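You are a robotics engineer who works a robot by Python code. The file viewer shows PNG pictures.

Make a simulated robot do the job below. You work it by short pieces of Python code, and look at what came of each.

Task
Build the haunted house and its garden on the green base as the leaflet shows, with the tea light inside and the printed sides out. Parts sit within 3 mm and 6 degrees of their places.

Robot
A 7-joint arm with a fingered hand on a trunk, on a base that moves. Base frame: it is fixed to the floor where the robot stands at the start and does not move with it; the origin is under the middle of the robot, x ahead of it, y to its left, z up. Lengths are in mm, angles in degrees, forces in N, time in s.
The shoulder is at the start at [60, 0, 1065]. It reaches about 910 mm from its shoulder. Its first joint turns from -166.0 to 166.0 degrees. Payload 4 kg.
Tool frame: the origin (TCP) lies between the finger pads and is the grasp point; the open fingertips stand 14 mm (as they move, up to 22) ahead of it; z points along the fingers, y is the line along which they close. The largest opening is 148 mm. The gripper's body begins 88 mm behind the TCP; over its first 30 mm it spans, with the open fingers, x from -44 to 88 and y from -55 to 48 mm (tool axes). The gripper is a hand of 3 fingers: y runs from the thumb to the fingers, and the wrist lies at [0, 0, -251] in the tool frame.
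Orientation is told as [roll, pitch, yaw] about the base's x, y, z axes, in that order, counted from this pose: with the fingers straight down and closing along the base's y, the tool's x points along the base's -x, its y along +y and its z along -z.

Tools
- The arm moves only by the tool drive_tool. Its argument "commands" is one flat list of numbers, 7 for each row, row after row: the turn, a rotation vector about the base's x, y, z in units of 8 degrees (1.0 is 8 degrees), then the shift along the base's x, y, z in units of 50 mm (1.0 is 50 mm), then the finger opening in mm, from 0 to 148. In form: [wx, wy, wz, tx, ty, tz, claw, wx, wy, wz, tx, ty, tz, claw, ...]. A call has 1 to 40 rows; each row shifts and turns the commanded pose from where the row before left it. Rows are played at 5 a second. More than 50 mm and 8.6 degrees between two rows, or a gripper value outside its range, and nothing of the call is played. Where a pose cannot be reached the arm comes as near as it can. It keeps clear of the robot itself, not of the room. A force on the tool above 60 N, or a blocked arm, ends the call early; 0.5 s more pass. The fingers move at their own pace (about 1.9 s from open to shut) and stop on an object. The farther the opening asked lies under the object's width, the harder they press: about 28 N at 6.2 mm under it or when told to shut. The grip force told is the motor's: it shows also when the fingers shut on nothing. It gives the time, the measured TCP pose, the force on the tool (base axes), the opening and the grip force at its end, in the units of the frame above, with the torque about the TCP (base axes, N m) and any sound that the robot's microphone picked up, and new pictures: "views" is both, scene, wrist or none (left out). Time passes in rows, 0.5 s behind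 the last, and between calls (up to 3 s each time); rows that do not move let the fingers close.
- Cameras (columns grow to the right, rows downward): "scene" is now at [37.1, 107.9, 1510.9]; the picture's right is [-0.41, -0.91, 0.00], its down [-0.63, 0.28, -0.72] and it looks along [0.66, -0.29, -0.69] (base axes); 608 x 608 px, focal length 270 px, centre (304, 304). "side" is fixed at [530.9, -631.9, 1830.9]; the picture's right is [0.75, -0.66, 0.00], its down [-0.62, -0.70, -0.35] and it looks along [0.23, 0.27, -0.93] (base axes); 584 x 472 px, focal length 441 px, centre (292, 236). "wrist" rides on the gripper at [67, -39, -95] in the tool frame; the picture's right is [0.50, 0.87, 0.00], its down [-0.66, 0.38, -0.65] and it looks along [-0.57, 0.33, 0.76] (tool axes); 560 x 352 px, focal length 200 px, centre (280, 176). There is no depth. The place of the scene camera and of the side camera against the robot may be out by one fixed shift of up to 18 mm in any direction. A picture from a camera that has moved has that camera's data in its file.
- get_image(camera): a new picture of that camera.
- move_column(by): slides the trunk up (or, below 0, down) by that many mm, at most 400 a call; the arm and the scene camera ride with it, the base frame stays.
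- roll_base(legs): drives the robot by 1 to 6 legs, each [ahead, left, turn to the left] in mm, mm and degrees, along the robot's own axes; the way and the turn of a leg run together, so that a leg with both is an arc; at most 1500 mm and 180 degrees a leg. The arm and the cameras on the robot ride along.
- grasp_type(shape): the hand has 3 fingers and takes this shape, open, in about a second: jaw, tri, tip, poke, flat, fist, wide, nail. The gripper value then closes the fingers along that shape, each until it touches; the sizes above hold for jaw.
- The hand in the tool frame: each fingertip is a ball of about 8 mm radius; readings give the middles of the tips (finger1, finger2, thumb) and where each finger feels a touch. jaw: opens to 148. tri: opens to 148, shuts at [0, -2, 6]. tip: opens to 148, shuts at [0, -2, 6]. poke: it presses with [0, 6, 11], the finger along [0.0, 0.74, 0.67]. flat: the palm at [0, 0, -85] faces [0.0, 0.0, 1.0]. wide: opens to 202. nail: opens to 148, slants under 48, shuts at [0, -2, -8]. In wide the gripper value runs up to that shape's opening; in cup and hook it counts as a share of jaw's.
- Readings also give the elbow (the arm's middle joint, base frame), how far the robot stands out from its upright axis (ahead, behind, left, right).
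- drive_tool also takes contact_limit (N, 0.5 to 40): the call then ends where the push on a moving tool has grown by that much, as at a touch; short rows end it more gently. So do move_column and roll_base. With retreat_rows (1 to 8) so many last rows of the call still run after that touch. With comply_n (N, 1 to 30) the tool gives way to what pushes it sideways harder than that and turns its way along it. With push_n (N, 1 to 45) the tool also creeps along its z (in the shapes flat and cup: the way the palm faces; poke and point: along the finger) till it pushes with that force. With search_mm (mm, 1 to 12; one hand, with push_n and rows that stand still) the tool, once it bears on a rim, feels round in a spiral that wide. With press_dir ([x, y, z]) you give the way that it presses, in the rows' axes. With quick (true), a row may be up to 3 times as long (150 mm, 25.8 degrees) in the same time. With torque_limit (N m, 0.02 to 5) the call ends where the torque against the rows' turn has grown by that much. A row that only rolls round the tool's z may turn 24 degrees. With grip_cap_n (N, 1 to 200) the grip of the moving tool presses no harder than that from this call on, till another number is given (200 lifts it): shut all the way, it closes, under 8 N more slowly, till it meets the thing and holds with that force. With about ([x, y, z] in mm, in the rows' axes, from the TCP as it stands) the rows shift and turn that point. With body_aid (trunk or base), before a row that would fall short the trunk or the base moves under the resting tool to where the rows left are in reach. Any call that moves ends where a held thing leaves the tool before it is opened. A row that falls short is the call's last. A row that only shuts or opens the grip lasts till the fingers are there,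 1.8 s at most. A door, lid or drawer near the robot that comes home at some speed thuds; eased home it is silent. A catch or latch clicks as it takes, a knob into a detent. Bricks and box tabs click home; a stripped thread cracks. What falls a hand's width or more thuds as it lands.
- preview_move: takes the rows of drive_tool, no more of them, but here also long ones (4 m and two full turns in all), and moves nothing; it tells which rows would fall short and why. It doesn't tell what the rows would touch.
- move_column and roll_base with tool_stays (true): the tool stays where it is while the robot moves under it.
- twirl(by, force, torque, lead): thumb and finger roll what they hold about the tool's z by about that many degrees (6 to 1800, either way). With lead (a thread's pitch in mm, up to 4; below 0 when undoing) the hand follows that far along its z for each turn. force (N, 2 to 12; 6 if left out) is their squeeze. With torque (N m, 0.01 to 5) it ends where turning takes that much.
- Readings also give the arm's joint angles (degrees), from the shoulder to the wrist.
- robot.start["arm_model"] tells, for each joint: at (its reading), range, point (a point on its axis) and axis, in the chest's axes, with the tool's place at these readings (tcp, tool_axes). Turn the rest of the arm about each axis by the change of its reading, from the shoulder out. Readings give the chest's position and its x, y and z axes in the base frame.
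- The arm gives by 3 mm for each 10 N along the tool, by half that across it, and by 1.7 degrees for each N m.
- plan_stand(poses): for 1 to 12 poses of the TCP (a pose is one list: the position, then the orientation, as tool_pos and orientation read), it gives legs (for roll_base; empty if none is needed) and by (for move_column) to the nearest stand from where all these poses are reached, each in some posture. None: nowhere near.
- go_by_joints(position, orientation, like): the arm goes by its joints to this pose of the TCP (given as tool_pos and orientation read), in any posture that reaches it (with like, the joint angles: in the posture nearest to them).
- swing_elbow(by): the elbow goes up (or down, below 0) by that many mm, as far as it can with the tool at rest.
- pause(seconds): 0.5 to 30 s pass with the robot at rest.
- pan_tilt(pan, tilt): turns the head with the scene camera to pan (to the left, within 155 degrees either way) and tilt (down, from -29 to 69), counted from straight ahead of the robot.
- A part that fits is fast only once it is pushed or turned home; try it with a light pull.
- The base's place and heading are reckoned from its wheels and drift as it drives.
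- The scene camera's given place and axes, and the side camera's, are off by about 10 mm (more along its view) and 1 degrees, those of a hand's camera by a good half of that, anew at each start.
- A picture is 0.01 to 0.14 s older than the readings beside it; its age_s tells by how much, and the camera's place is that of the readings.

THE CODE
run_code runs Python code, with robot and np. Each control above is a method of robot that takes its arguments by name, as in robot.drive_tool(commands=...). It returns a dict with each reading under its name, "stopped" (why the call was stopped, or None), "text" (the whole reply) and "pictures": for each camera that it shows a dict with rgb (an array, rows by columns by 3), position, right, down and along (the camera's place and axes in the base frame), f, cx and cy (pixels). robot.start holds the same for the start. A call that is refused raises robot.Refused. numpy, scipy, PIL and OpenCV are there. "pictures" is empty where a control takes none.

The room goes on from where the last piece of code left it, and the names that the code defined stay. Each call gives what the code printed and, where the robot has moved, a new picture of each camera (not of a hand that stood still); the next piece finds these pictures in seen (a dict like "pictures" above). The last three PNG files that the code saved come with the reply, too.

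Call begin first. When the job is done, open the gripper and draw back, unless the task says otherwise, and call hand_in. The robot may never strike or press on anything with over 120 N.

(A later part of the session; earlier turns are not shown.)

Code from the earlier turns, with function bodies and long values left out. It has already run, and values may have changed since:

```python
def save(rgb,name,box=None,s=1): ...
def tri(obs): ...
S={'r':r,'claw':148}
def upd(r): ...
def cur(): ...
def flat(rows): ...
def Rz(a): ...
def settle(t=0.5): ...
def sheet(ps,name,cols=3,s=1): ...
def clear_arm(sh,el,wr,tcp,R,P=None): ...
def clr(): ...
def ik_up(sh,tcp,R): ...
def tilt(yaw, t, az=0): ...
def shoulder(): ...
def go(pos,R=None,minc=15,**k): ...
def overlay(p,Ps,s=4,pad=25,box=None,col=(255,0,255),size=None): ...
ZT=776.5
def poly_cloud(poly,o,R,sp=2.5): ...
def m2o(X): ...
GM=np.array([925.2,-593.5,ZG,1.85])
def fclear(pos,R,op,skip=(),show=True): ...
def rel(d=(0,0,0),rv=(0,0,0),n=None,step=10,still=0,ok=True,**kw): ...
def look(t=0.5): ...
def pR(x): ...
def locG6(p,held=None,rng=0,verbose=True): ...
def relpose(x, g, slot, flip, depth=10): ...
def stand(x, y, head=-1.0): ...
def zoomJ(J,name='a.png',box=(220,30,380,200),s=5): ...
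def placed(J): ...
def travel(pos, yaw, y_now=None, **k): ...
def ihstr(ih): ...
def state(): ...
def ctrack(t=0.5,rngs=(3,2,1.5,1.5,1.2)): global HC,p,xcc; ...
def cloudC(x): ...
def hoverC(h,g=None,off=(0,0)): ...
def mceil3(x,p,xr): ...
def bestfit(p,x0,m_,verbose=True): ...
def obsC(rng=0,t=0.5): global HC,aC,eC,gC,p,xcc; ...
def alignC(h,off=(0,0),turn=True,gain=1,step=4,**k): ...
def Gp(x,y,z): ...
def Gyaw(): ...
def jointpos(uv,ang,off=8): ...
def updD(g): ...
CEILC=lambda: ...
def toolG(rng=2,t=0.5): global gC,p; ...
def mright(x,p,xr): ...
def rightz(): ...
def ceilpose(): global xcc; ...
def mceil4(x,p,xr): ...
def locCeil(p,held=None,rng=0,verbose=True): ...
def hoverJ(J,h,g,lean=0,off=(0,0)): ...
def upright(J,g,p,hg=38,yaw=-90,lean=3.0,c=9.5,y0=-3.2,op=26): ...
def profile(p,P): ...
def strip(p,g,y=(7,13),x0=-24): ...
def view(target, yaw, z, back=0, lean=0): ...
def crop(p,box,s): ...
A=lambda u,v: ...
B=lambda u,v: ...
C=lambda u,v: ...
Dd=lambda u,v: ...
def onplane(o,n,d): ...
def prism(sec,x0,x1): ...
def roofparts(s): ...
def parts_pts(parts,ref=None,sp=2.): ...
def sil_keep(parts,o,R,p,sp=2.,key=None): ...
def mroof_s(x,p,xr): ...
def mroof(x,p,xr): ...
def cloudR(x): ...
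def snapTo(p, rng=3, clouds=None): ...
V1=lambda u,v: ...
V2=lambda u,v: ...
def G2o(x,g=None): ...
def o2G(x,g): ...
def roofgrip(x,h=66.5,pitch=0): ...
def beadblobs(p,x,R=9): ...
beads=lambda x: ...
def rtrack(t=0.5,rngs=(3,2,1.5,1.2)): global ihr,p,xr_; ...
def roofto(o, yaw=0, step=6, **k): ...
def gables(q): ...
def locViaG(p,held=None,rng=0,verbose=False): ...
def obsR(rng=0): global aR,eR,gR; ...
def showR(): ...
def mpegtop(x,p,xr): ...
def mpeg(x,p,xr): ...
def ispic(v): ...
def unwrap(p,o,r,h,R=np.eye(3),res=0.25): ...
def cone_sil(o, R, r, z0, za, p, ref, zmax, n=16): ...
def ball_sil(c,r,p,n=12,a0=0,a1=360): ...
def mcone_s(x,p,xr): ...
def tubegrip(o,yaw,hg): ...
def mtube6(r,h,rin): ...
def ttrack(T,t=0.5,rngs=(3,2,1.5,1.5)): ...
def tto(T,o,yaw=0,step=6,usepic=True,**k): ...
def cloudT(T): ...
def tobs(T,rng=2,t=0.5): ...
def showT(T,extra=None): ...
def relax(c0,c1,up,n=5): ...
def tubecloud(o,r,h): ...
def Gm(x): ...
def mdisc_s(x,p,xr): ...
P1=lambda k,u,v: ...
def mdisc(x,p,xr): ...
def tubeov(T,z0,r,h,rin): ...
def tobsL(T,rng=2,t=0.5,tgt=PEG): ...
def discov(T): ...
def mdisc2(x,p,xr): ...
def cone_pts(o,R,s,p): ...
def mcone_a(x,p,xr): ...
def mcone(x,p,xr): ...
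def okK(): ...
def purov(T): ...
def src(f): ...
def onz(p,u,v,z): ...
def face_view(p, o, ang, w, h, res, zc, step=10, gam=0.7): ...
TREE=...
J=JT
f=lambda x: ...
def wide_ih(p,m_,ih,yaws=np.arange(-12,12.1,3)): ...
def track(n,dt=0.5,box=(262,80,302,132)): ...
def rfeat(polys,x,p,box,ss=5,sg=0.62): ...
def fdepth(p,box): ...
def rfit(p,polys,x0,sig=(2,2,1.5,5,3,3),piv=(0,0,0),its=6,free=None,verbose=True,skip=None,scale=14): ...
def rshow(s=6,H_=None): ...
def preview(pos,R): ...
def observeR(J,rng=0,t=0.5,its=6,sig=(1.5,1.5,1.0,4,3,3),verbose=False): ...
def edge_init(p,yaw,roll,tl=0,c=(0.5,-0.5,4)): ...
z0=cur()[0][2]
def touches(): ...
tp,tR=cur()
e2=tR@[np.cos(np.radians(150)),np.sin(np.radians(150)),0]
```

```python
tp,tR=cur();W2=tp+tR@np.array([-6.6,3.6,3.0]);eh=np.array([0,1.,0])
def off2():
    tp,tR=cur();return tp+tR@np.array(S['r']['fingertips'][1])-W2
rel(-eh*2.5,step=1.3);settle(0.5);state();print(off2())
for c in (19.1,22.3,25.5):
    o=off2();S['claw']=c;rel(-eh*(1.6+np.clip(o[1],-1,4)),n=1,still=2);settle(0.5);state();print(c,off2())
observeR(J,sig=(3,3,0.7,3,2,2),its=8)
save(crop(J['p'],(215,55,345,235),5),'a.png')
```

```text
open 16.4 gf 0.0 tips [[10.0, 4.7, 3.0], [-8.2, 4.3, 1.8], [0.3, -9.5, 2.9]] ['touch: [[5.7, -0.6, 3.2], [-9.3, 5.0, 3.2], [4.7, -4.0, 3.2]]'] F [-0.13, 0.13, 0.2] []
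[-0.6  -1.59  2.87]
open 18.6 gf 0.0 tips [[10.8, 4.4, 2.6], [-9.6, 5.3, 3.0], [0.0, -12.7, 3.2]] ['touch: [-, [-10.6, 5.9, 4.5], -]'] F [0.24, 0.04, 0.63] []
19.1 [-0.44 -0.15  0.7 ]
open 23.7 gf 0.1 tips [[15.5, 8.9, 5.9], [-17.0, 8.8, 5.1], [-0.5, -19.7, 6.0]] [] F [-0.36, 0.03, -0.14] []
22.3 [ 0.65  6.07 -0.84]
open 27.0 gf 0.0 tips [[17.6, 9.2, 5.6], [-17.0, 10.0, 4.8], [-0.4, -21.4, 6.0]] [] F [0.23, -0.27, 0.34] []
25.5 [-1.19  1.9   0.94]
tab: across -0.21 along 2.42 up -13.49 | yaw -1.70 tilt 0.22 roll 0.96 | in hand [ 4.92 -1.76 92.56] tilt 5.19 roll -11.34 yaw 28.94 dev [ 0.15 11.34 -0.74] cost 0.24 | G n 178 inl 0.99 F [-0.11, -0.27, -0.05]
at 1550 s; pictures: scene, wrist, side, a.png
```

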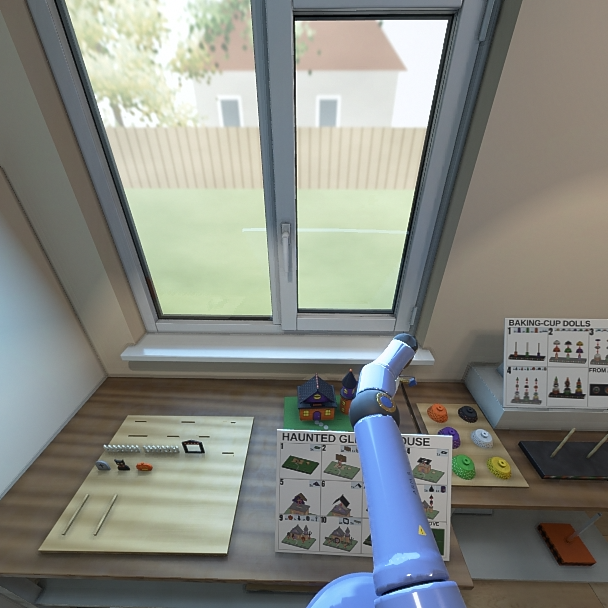

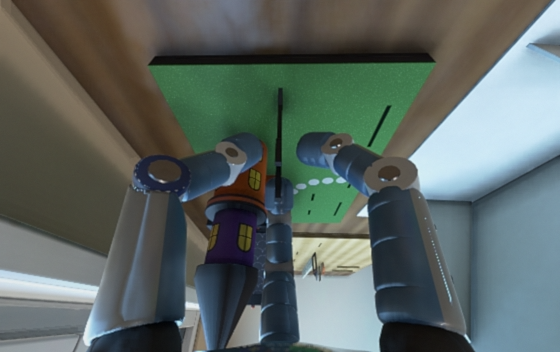

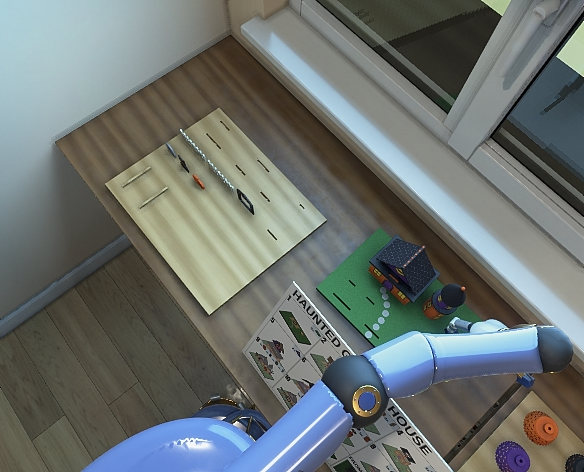

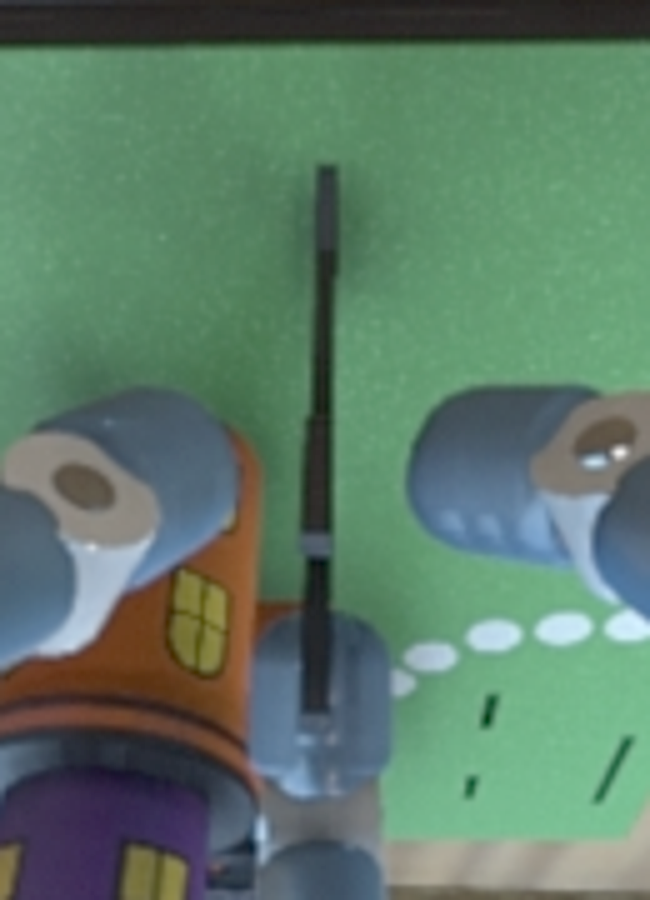

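```python
def foot_check():
    p=look();g=locG6(p,m2o(TREEC),0,False);x=np.r_[g[:3]+pR(g)@[-40,-178,0],g[3],0,0]
    x=rfit(p,[J['poly0']],x,sig=(1,0.3,2,2,2,1),verbose=False);e,a,_,_=relpose(x,g,J['slot'],0,0);print('tree',e,a,'cost %.2f'%rfit.info['cost'],S['r']['touch']);return p
TREEC=poly_cloud(TREE,Gm([-40,-178,0]),Rz(GM[3]))
foot_check()
rel([0,-0.3,5],step=1);foot_check()
rel([0,-0.6,9],step=1.5);p=foot_check();save(rshow(5),'a.png')
```

```text
Traceback (most recent call last):
  File "code211", line 5, in <module>
    foot_check()
    ~~~~~~~~~~^^
  File "code211", line 3, in foot_check
    x=rfit(p,[J['poly0']],x,sig=(1,0.3,2,2,2,1),verbose=False);e,a,_,_=relpose(x,g,J['slot'],0,0);print('tree',e,a,'cost %.2f'%rfit.info['cost'],S['r']['touch']);return p
                                                                                                                                                 ~~~~~~^^^^^^^^^
KeyError: 'touch'
at 1551 s; pictures: scene, wrist, side
```

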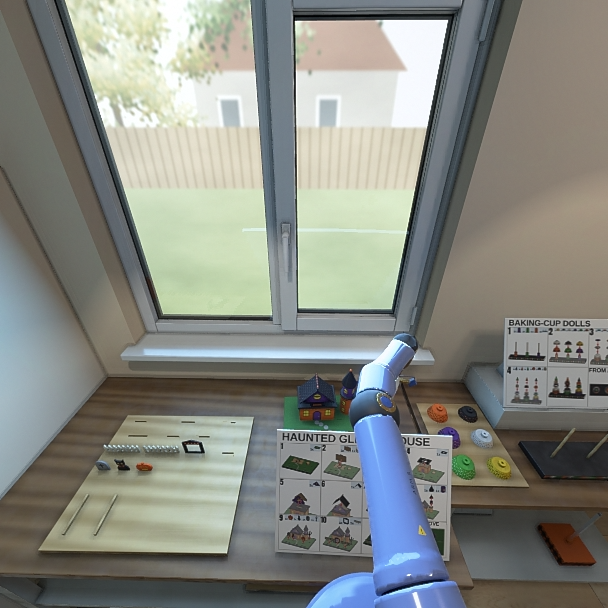

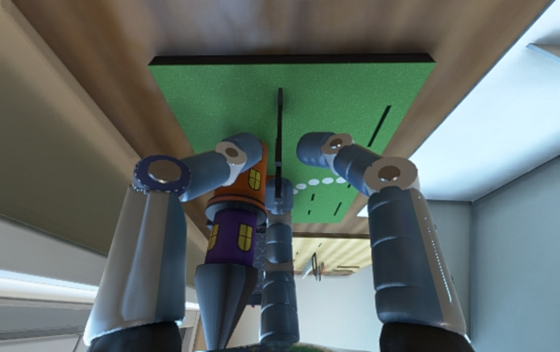

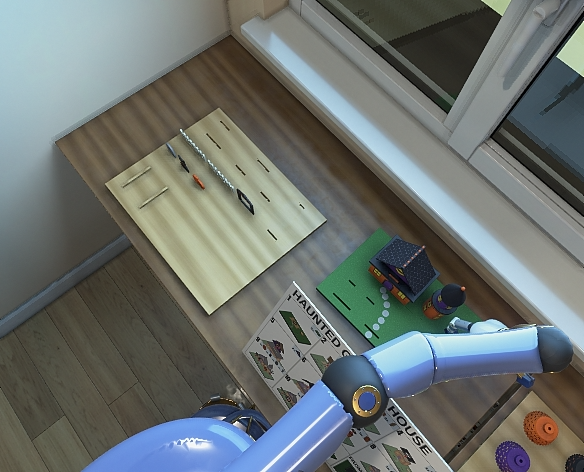

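```python
def foot_check():
    p=look();g=locG6(p,m2o(TREEC),0,False);x=np.r_[g[:3]+pR(g)@[-40,-178,0],g[3],0,0]
    x=rfit(p,[J['poly0']],x,sig=(1,0.3,2,2,2,1),verbose=False);e,a,_,_=relpose(x,g,J['slot'],0,0);print('tree',e,a,'cost %.2f'%rfit.info['cost'],touches());return p,e
_,e0=foot_check()
rel([0,-0.3,5],step=1);_,e1=foot_check()
if e1[2]-e0[2]<2.5:
    rel([0,-0.6,9],step=1.5);p,e2_=foot_check()
save(rshow(5),'a.png')
```

```text
tree [-0.18  0.31 -1.66] [-1.76  0.17 -0.15] cost 0.17 None
tree [-0.18  0.27 -1.04] [-1.65 -0.09  0.43] cost 0.19 None
tree [ 0.06  0.19 -1.02] [-1.68  0.13  0.01] cost 0.16 None
at 1555 s; pictures: scene, wrist, side, a.png
```

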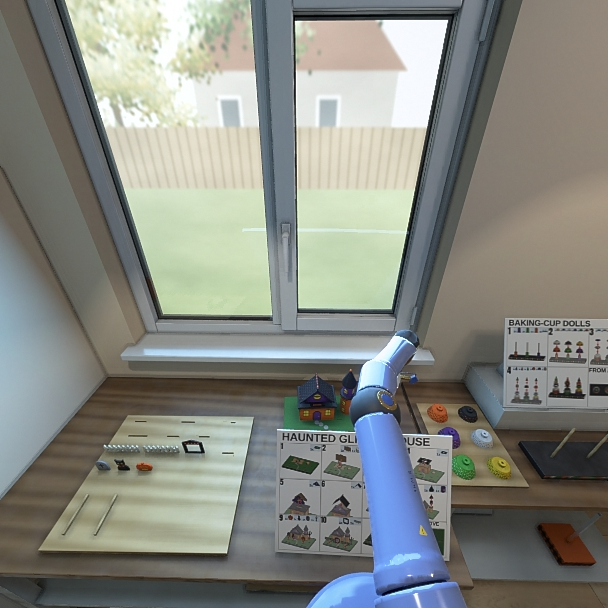

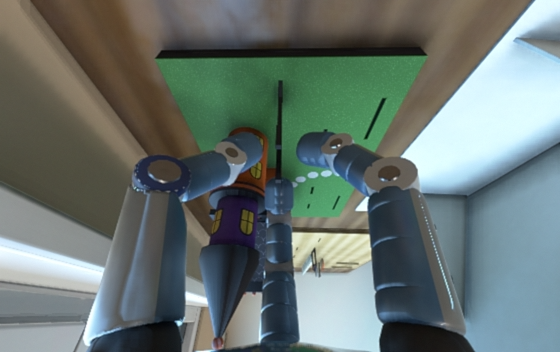

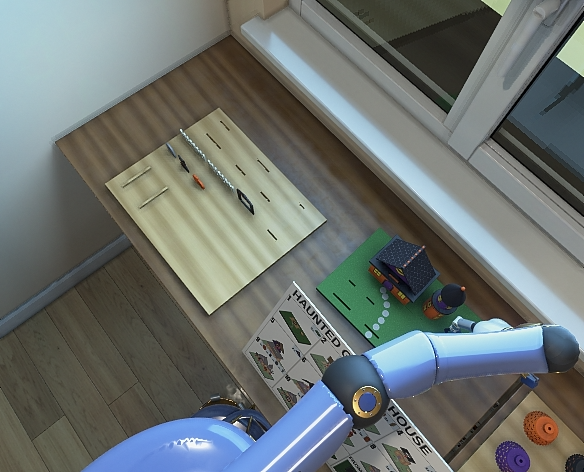

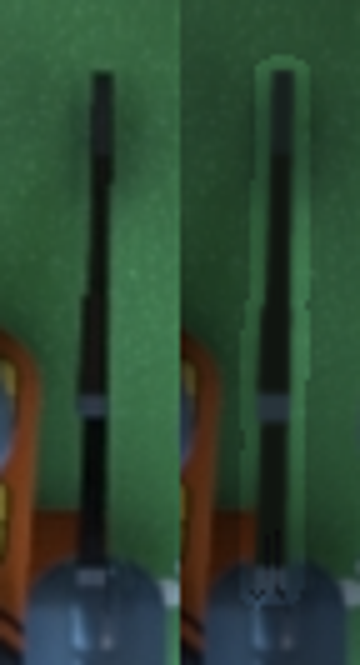

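```python
rel([0,-2.5,35],step=3);p,e=foot_check();placed(J)
go(cur()[0]+[-25,-5,60],step=12)
go([810,-815,1010],tilt(70,0),step=18)
travel([800,-800,1010],-60,y_now=-290,step=20)
go([790,-790,985],tilt(-40,0),claw=100)
p=look();g=locG6(p,None,3);updD(g);x=np.r_[g[:3]+pR(g)@[-40,-178,0],g[3],0,0]
x=rfit(p,[J['poly0']],x,sig=(1,1,2,2,2,1),verbose=False);print(relpose(x,g,J['slot'],0,0)[:2]);save(rshow(6),'b.png');save(crop(p,(0,0,560,352),2.6),'a.png');print(S['r']['joint angles'])
```

```text
tree [-0.07  0.2  -0.57] [-1.66  0.14 -0.44] cost 0.19 None
G [ 921.05 -612.35  780.85    0.47   -0.01    0.  ] sd [0.14 0.23 0.43 0.05] n 293 inl 0.97 med 0.09
(array([ 0.75, -0.35, -2.01]), array([-0.49,  0.04, -0.08]))
[-19.1, 47.0, -43.7, 84.5, 34.8, 62.8, -83.3]
at 1571 s; pictures: scene, wrist, side, b.png, a.png
```

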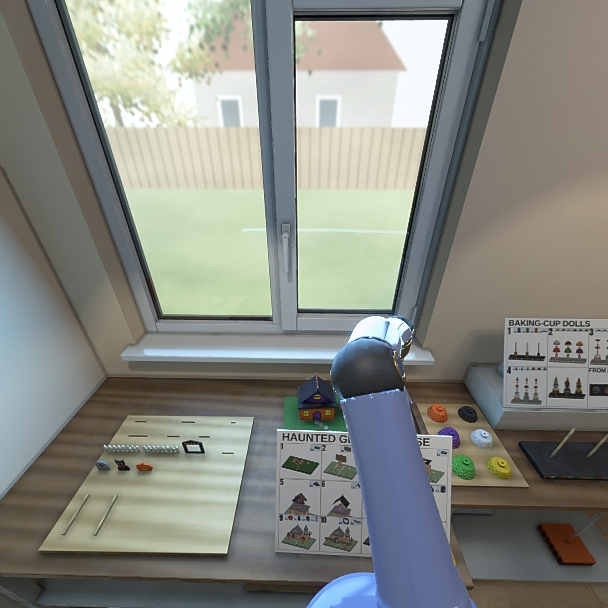

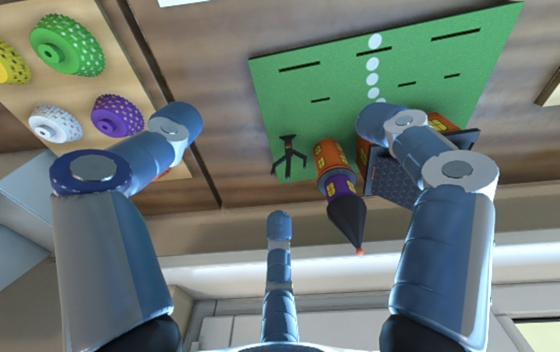

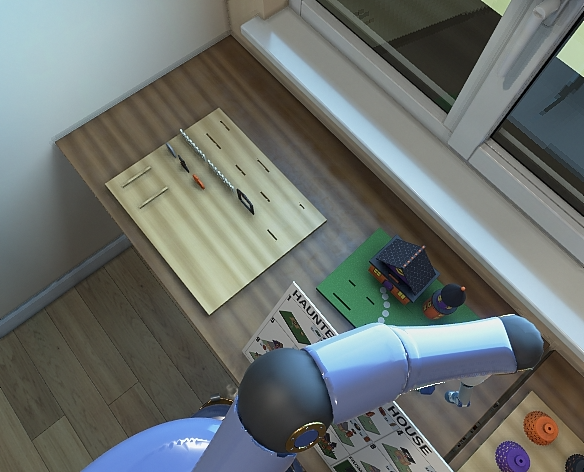

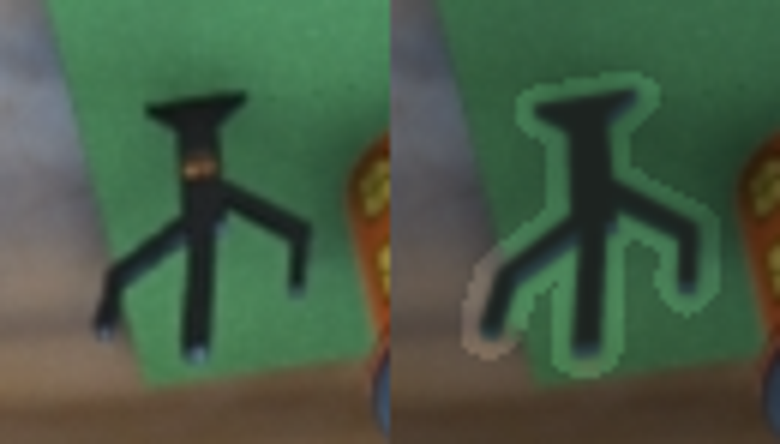

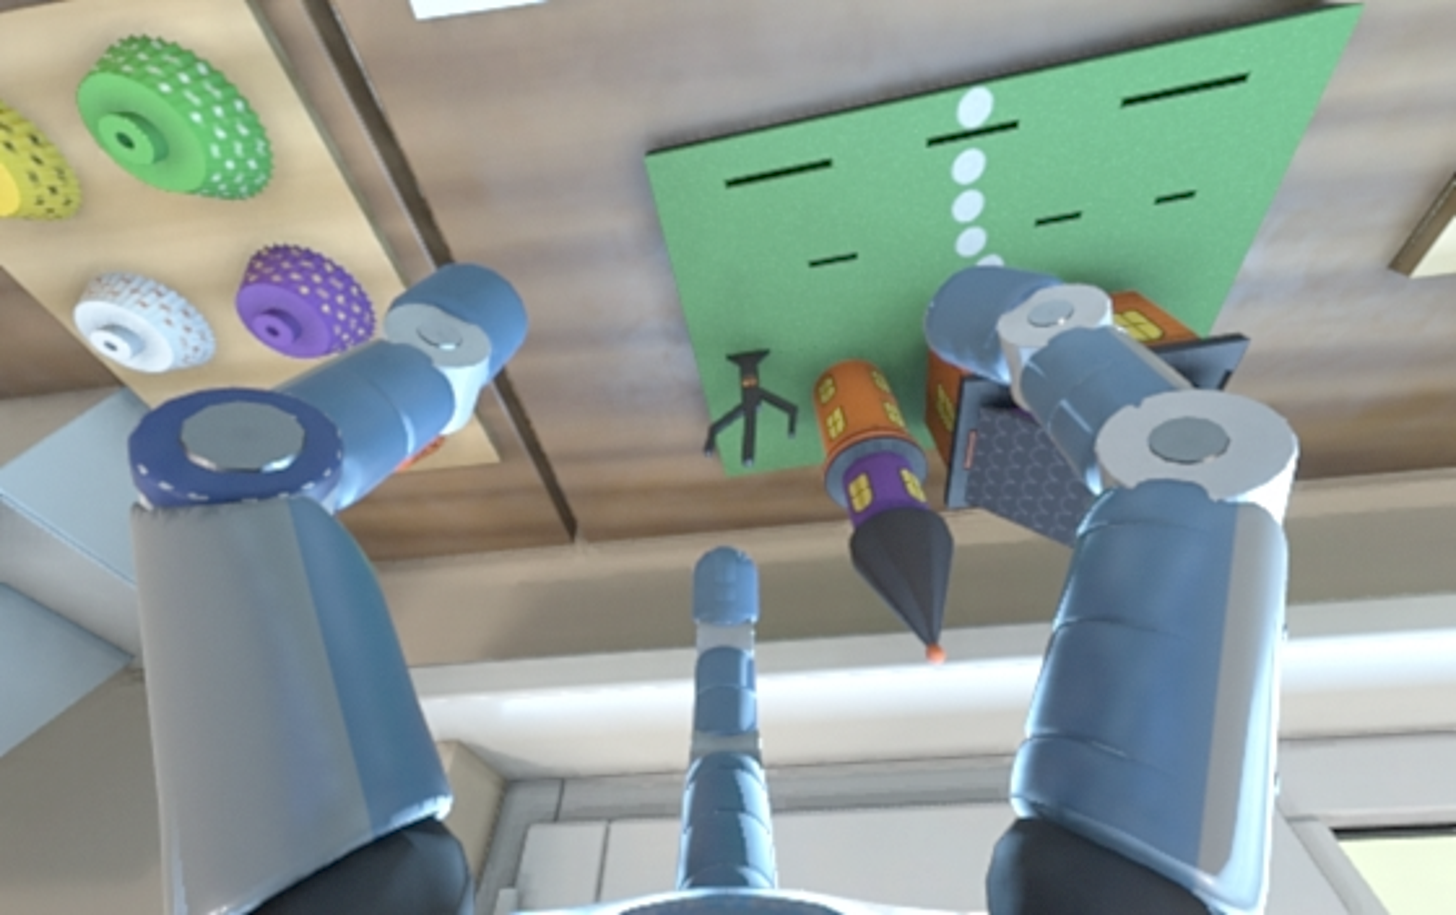

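```python
go([800,-720,1020],tilt(-40,0),claw=40)
stand(214,-385)
print(cur()[0],shoulder())
go([760,-250,1020],tilt(-30,0))
GV=[]
for pos,lean in [((660,-85,895),20),((660,-15,880),25),((660,40,895),20)]:
    pos=m2o(pos);R=tilt(-30,lean,0);fclear(pos,R,148)
    go(pos+[0,0,40] if not GV else pos,R,claw=148)
    if not GV: go(pos,R)
    GV.append(look())
sheet([overlay(p,np.zeros((1,3)),s=1.6,box=[0,0,560,352]) for p in GV],'a.png',2)
```

```text
base [209.6, -392.5, -1.9] chest [213.5, -391.7, 1148.7] t 1574.3 None [661.0, 327.0, 328.0, 317.0]
[ 806.5 -416.6 1019.8] [ 273.47 -393.63 1148.7 ]
finger clearance {'pumpkin': 95.8, 'cat': 97.4, 'fenceB': 99.3, 'fenceA': 112.2}
finger clearance {'cat': 75.3, 'pumpkin': 88.9, 'tomb': 91.8, 'fenceA': 92.4}
finger clearance {'cat': 88.6, 'tomb': 89.5, 'fenceA': 99.8, 'pumpkin': 101.3}
at 1581 s; pictures: scene, wrist, side, a.png
```

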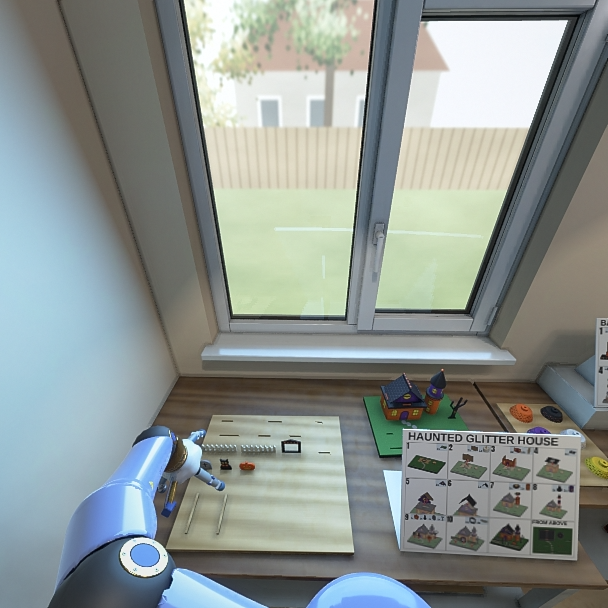

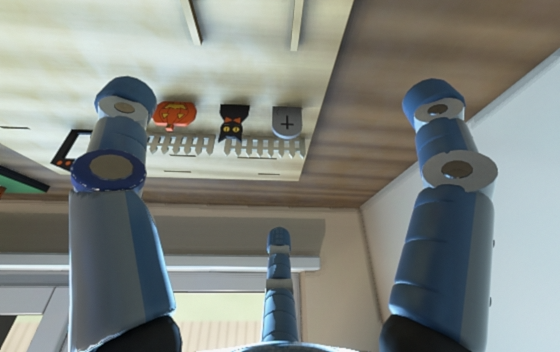

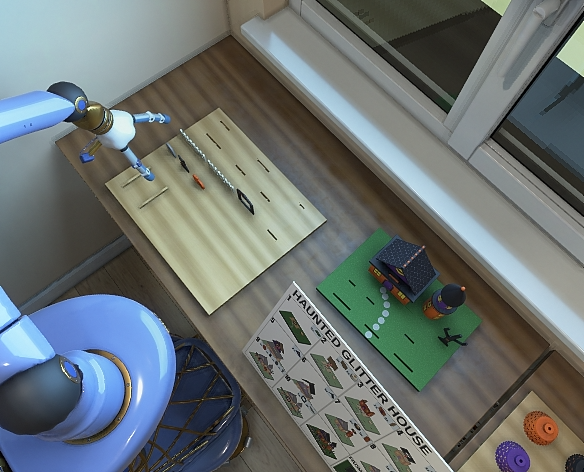

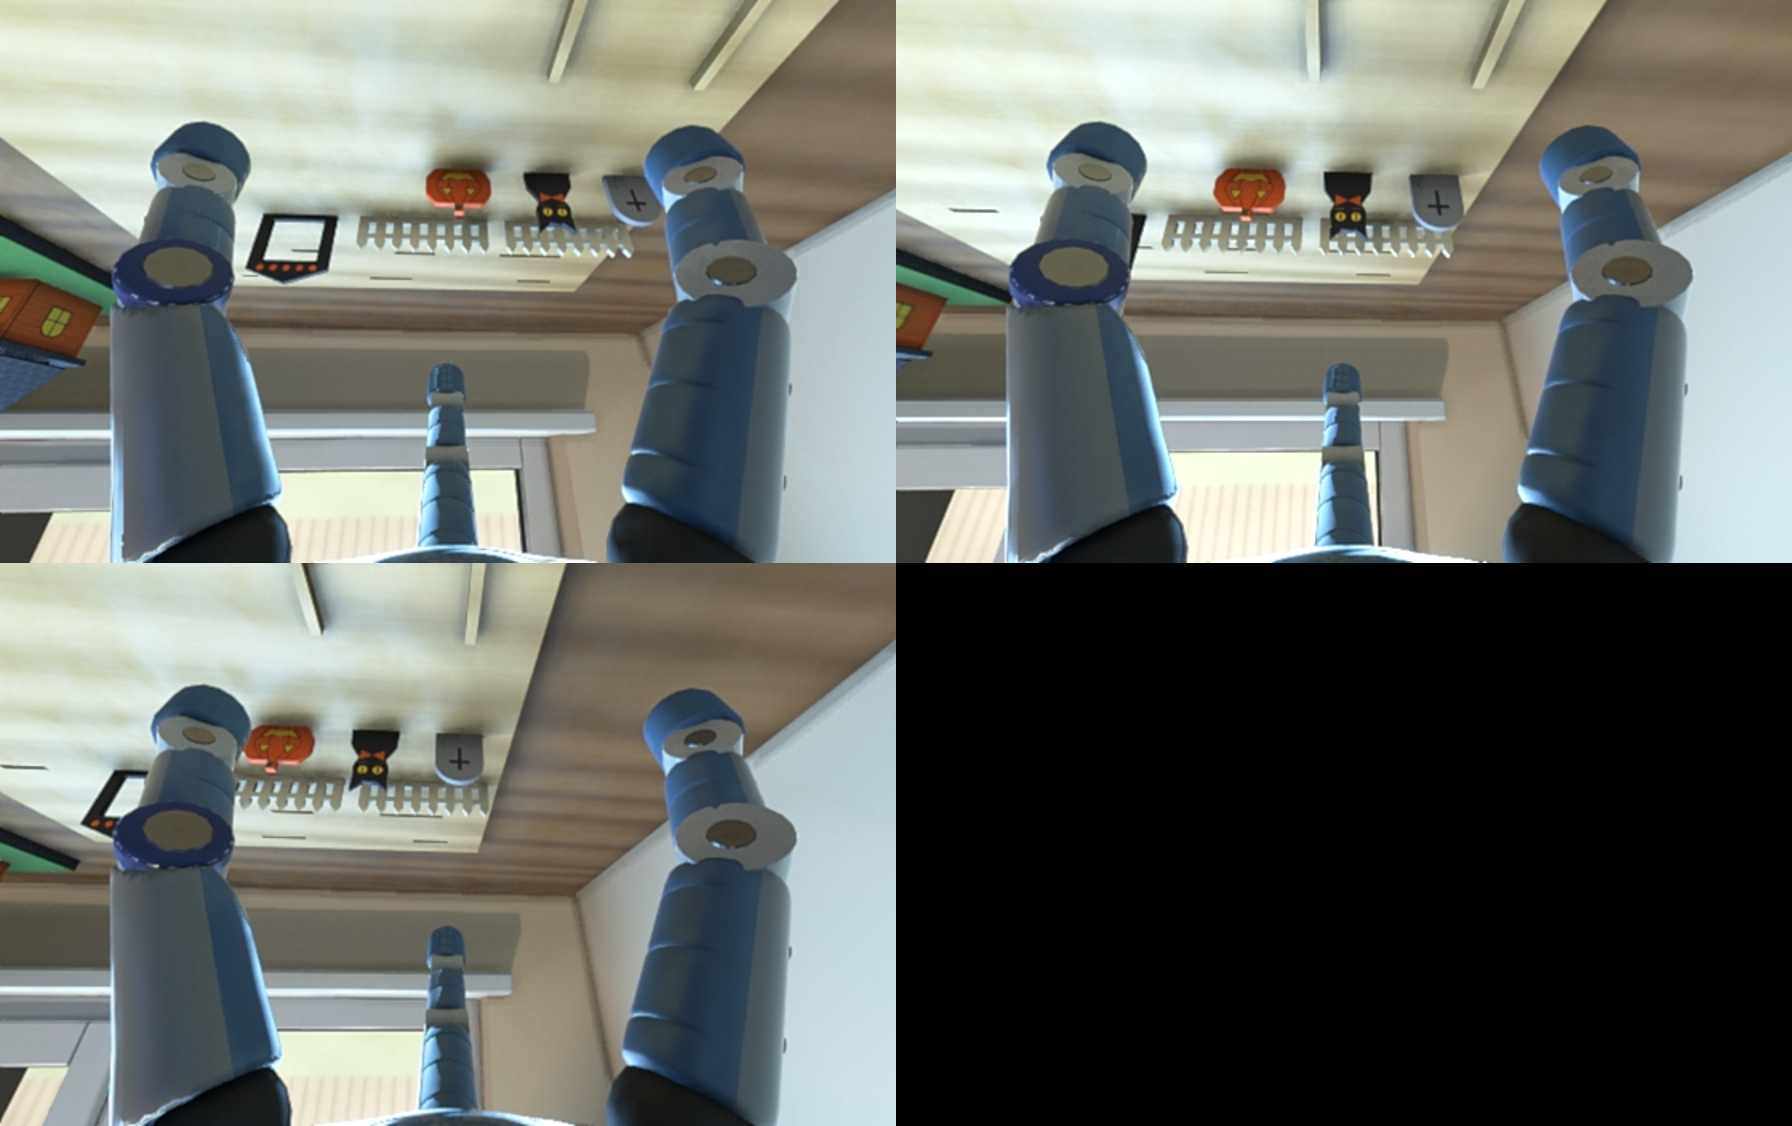

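```python
print(S['r']['elbow'],S['r']['joint angles'],clr());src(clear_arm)
for pos,lean in [((690,50,840),25),((690,-5,840),25),((690,-75,840),25),((715,-195,860),25)]:
    pos=m2o(pos);R=tilt(-30,lean,0);c=fclear(pos,R,148)
    if min(c.values())<20: print('skip');continue
    go(pos,R,step=20);GV.append(look())
sheet([overlay(p,np.zeros((1,3)),s=1.6,box=[0,0,560,352]) for p in GV[3:]],'a.png',2)
```

```text
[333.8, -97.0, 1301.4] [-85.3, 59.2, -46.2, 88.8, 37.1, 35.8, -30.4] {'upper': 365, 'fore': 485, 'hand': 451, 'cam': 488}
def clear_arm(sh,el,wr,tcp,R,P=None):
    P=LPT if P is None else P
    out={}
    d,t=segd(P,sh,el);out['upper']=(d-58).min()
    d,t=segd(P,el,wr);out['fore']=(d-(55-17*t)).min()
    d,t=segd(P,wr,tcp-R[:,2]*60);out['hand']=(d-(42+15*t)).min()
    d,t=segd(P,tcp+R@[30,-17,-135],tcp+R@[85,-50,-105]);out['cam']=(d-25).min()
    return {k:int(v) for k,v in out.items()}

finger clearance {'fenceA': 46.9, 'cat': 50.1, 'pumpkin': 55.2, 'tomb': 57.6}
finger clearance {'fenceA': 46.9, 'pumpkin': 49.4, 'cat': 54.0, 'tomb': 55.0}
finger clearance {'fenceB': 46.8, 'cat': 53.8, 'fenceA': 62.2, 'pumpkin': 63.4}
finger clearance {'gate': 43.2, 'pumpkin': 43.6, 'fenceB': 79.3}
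at 1589 s; pictures: scene, wrist, side, a.png
```

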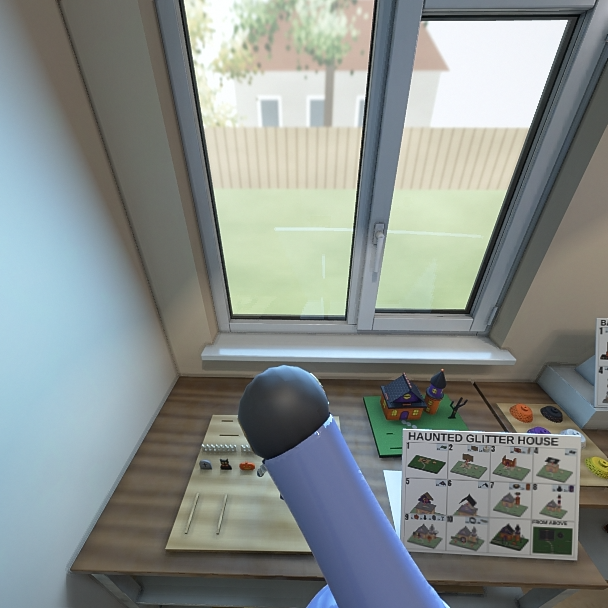

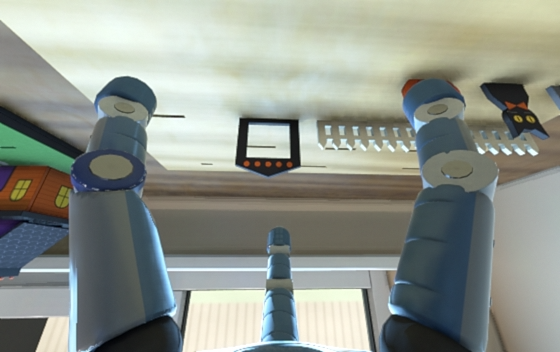

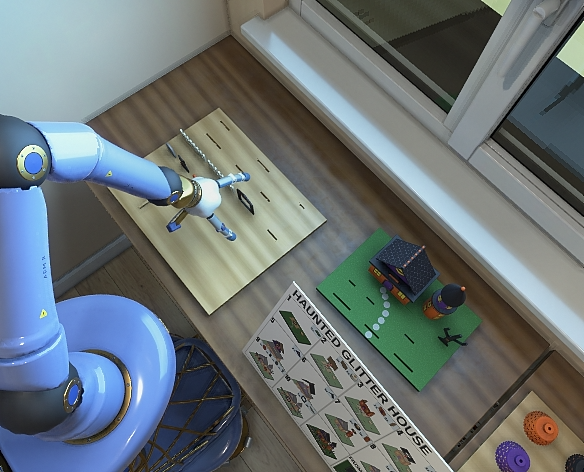

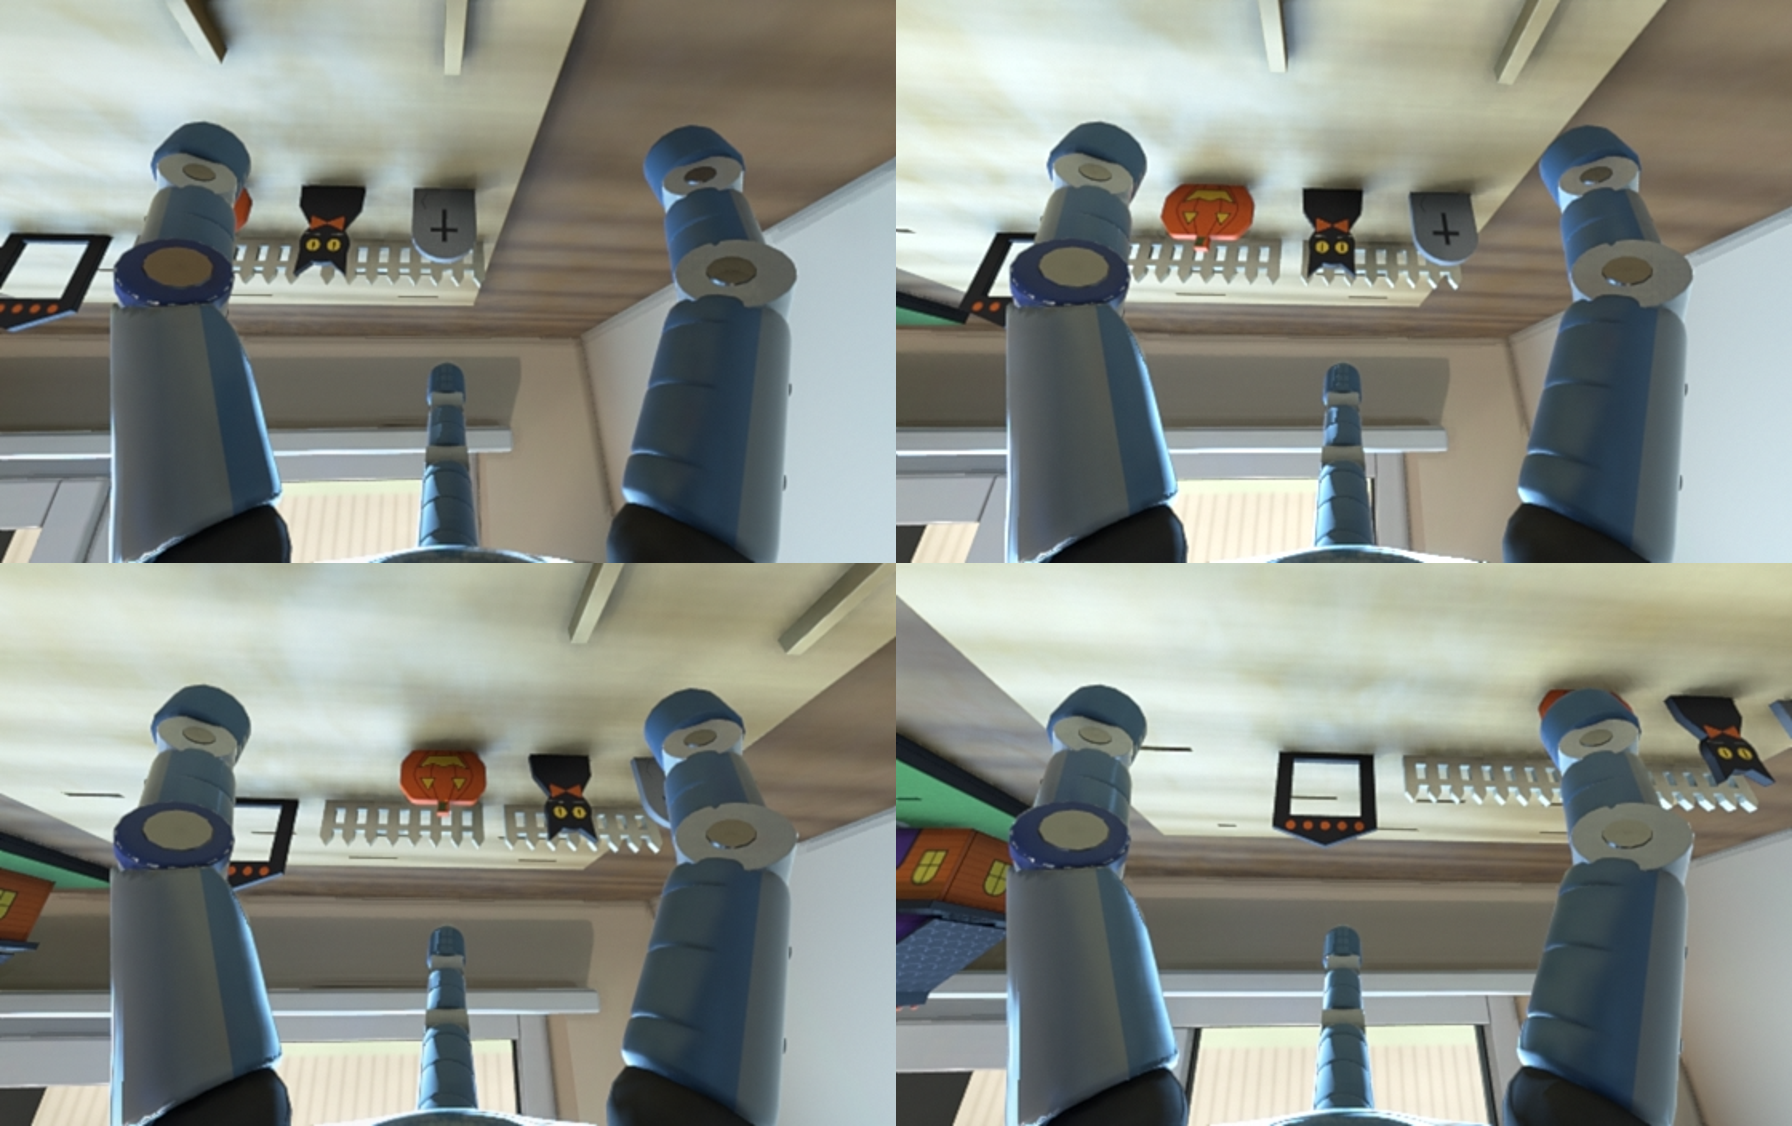

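```python
def T(L): 
    X,r=tri([(GV[i],u/1.6,v/1.6) for i,u,v in L]);return X
cR=T([(3,302,186),(4,407,188),(5,529,191),(0,524,173),(1,428,172),(2,352,167)]);cL=T([(3,366,187),(4,467,190),(5,589,193),(0,569,174),(1,476,173),(2,399,169)])
tR_=T([(3,413,188),(4,513,192),(1,513,174),(2,435,170)]);tL=T([(3,475,190),(4,574,194),(1,565,176),(2,483,171)])
gR_=T([(6,383,189),(0,262,212)]);gL=T([(6,477,191),(0,338,215)])
print(cR,cL,tR_,tL,gR_,gL);print(m2o([718.5,-5,ZT]),m2o([719.5,54,ZT]),m2o([770.5,-202,ZT]))
for i,u0,v0,u1,v1 in[(3,413,188,475,190),(4,407,188,467,190),(5,415,187,475,189),(6,383,189,477,191)]:
    print(onz(GV[i],u0/1.6,v0/1.6,775),onz(GV[i],u1/1.6,v1/1.6,775))
```

```text
[726.47 -41.72 777.29] [727.61  -8.14 777.33] [726.75  17.44 778.84] [725.62  51.33 781.14] [ 766.84 -251.07  782.35] [ 774.9  -191.62  777.84]
[728.63 -19.02 776.5 ] [731.06  39.94 776.5 ] [ 775.86 -217.22  776.5 ]
[730.71  16.74 775.  ] [732.59  51.58 775.  ]
[728.52 -41.02 775.  ] [729.99  -7.47 775.  ]
[ 724.57 -105.47  775.  ] [726.09 -72.02 775.  ]
[ 775.82 -253.21  775.  ] [ 777.43 -191.23  775.  ]
at 1589 s; pictures: none, as the robot has not moved
```

```python
def base_of(i,u0,v0,u1,v1,z=776.2):
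    a,b=onz(GV[i],u0/1.6,v0/1.6,z),onz(GV[i],u1/1.6,v1/1.6,z);ang=-2.6
    return (a+b)/2+Rz(ang)@[2,0,0],ang
BO={'tomb':(3,413,188,475,190),'cat':(4,407,188,467,190),'pumpkin':(5,415,187,475,189),'gate':(6,383,189,477,191)}
ims=[]
for k in('tomb','cat','pumpkin'):
    o,a=base_of(*BO[k]);print(k,o);ims.append(face_view(GV[BO[k][0]],o,a,58,68,0.1,27,step=5,gam=0.55))
sheet(ims,'a.png',3)
o,a=base_of(*BO['gate']);print(o);save(face_view(GV[6],o,a,80,84,0.1,36,step=5,gam=0.55),'b.png')
oF=o+Rz(a)@[0,105,0];save(face_view(GV[5],oF,a,130,56,0.08,20,step=5,gam=1.3),'c.png')
```

```text
tomb [732.21  34.07 776.2 ]
cat [729.81 -24.29 776.2 ]
pumpkin [725.9  -88.84 776.2 ]
[ 777.14 -222.23  776.2 ]
at 1589 s; pictures: a.png, b.png, c.png
```

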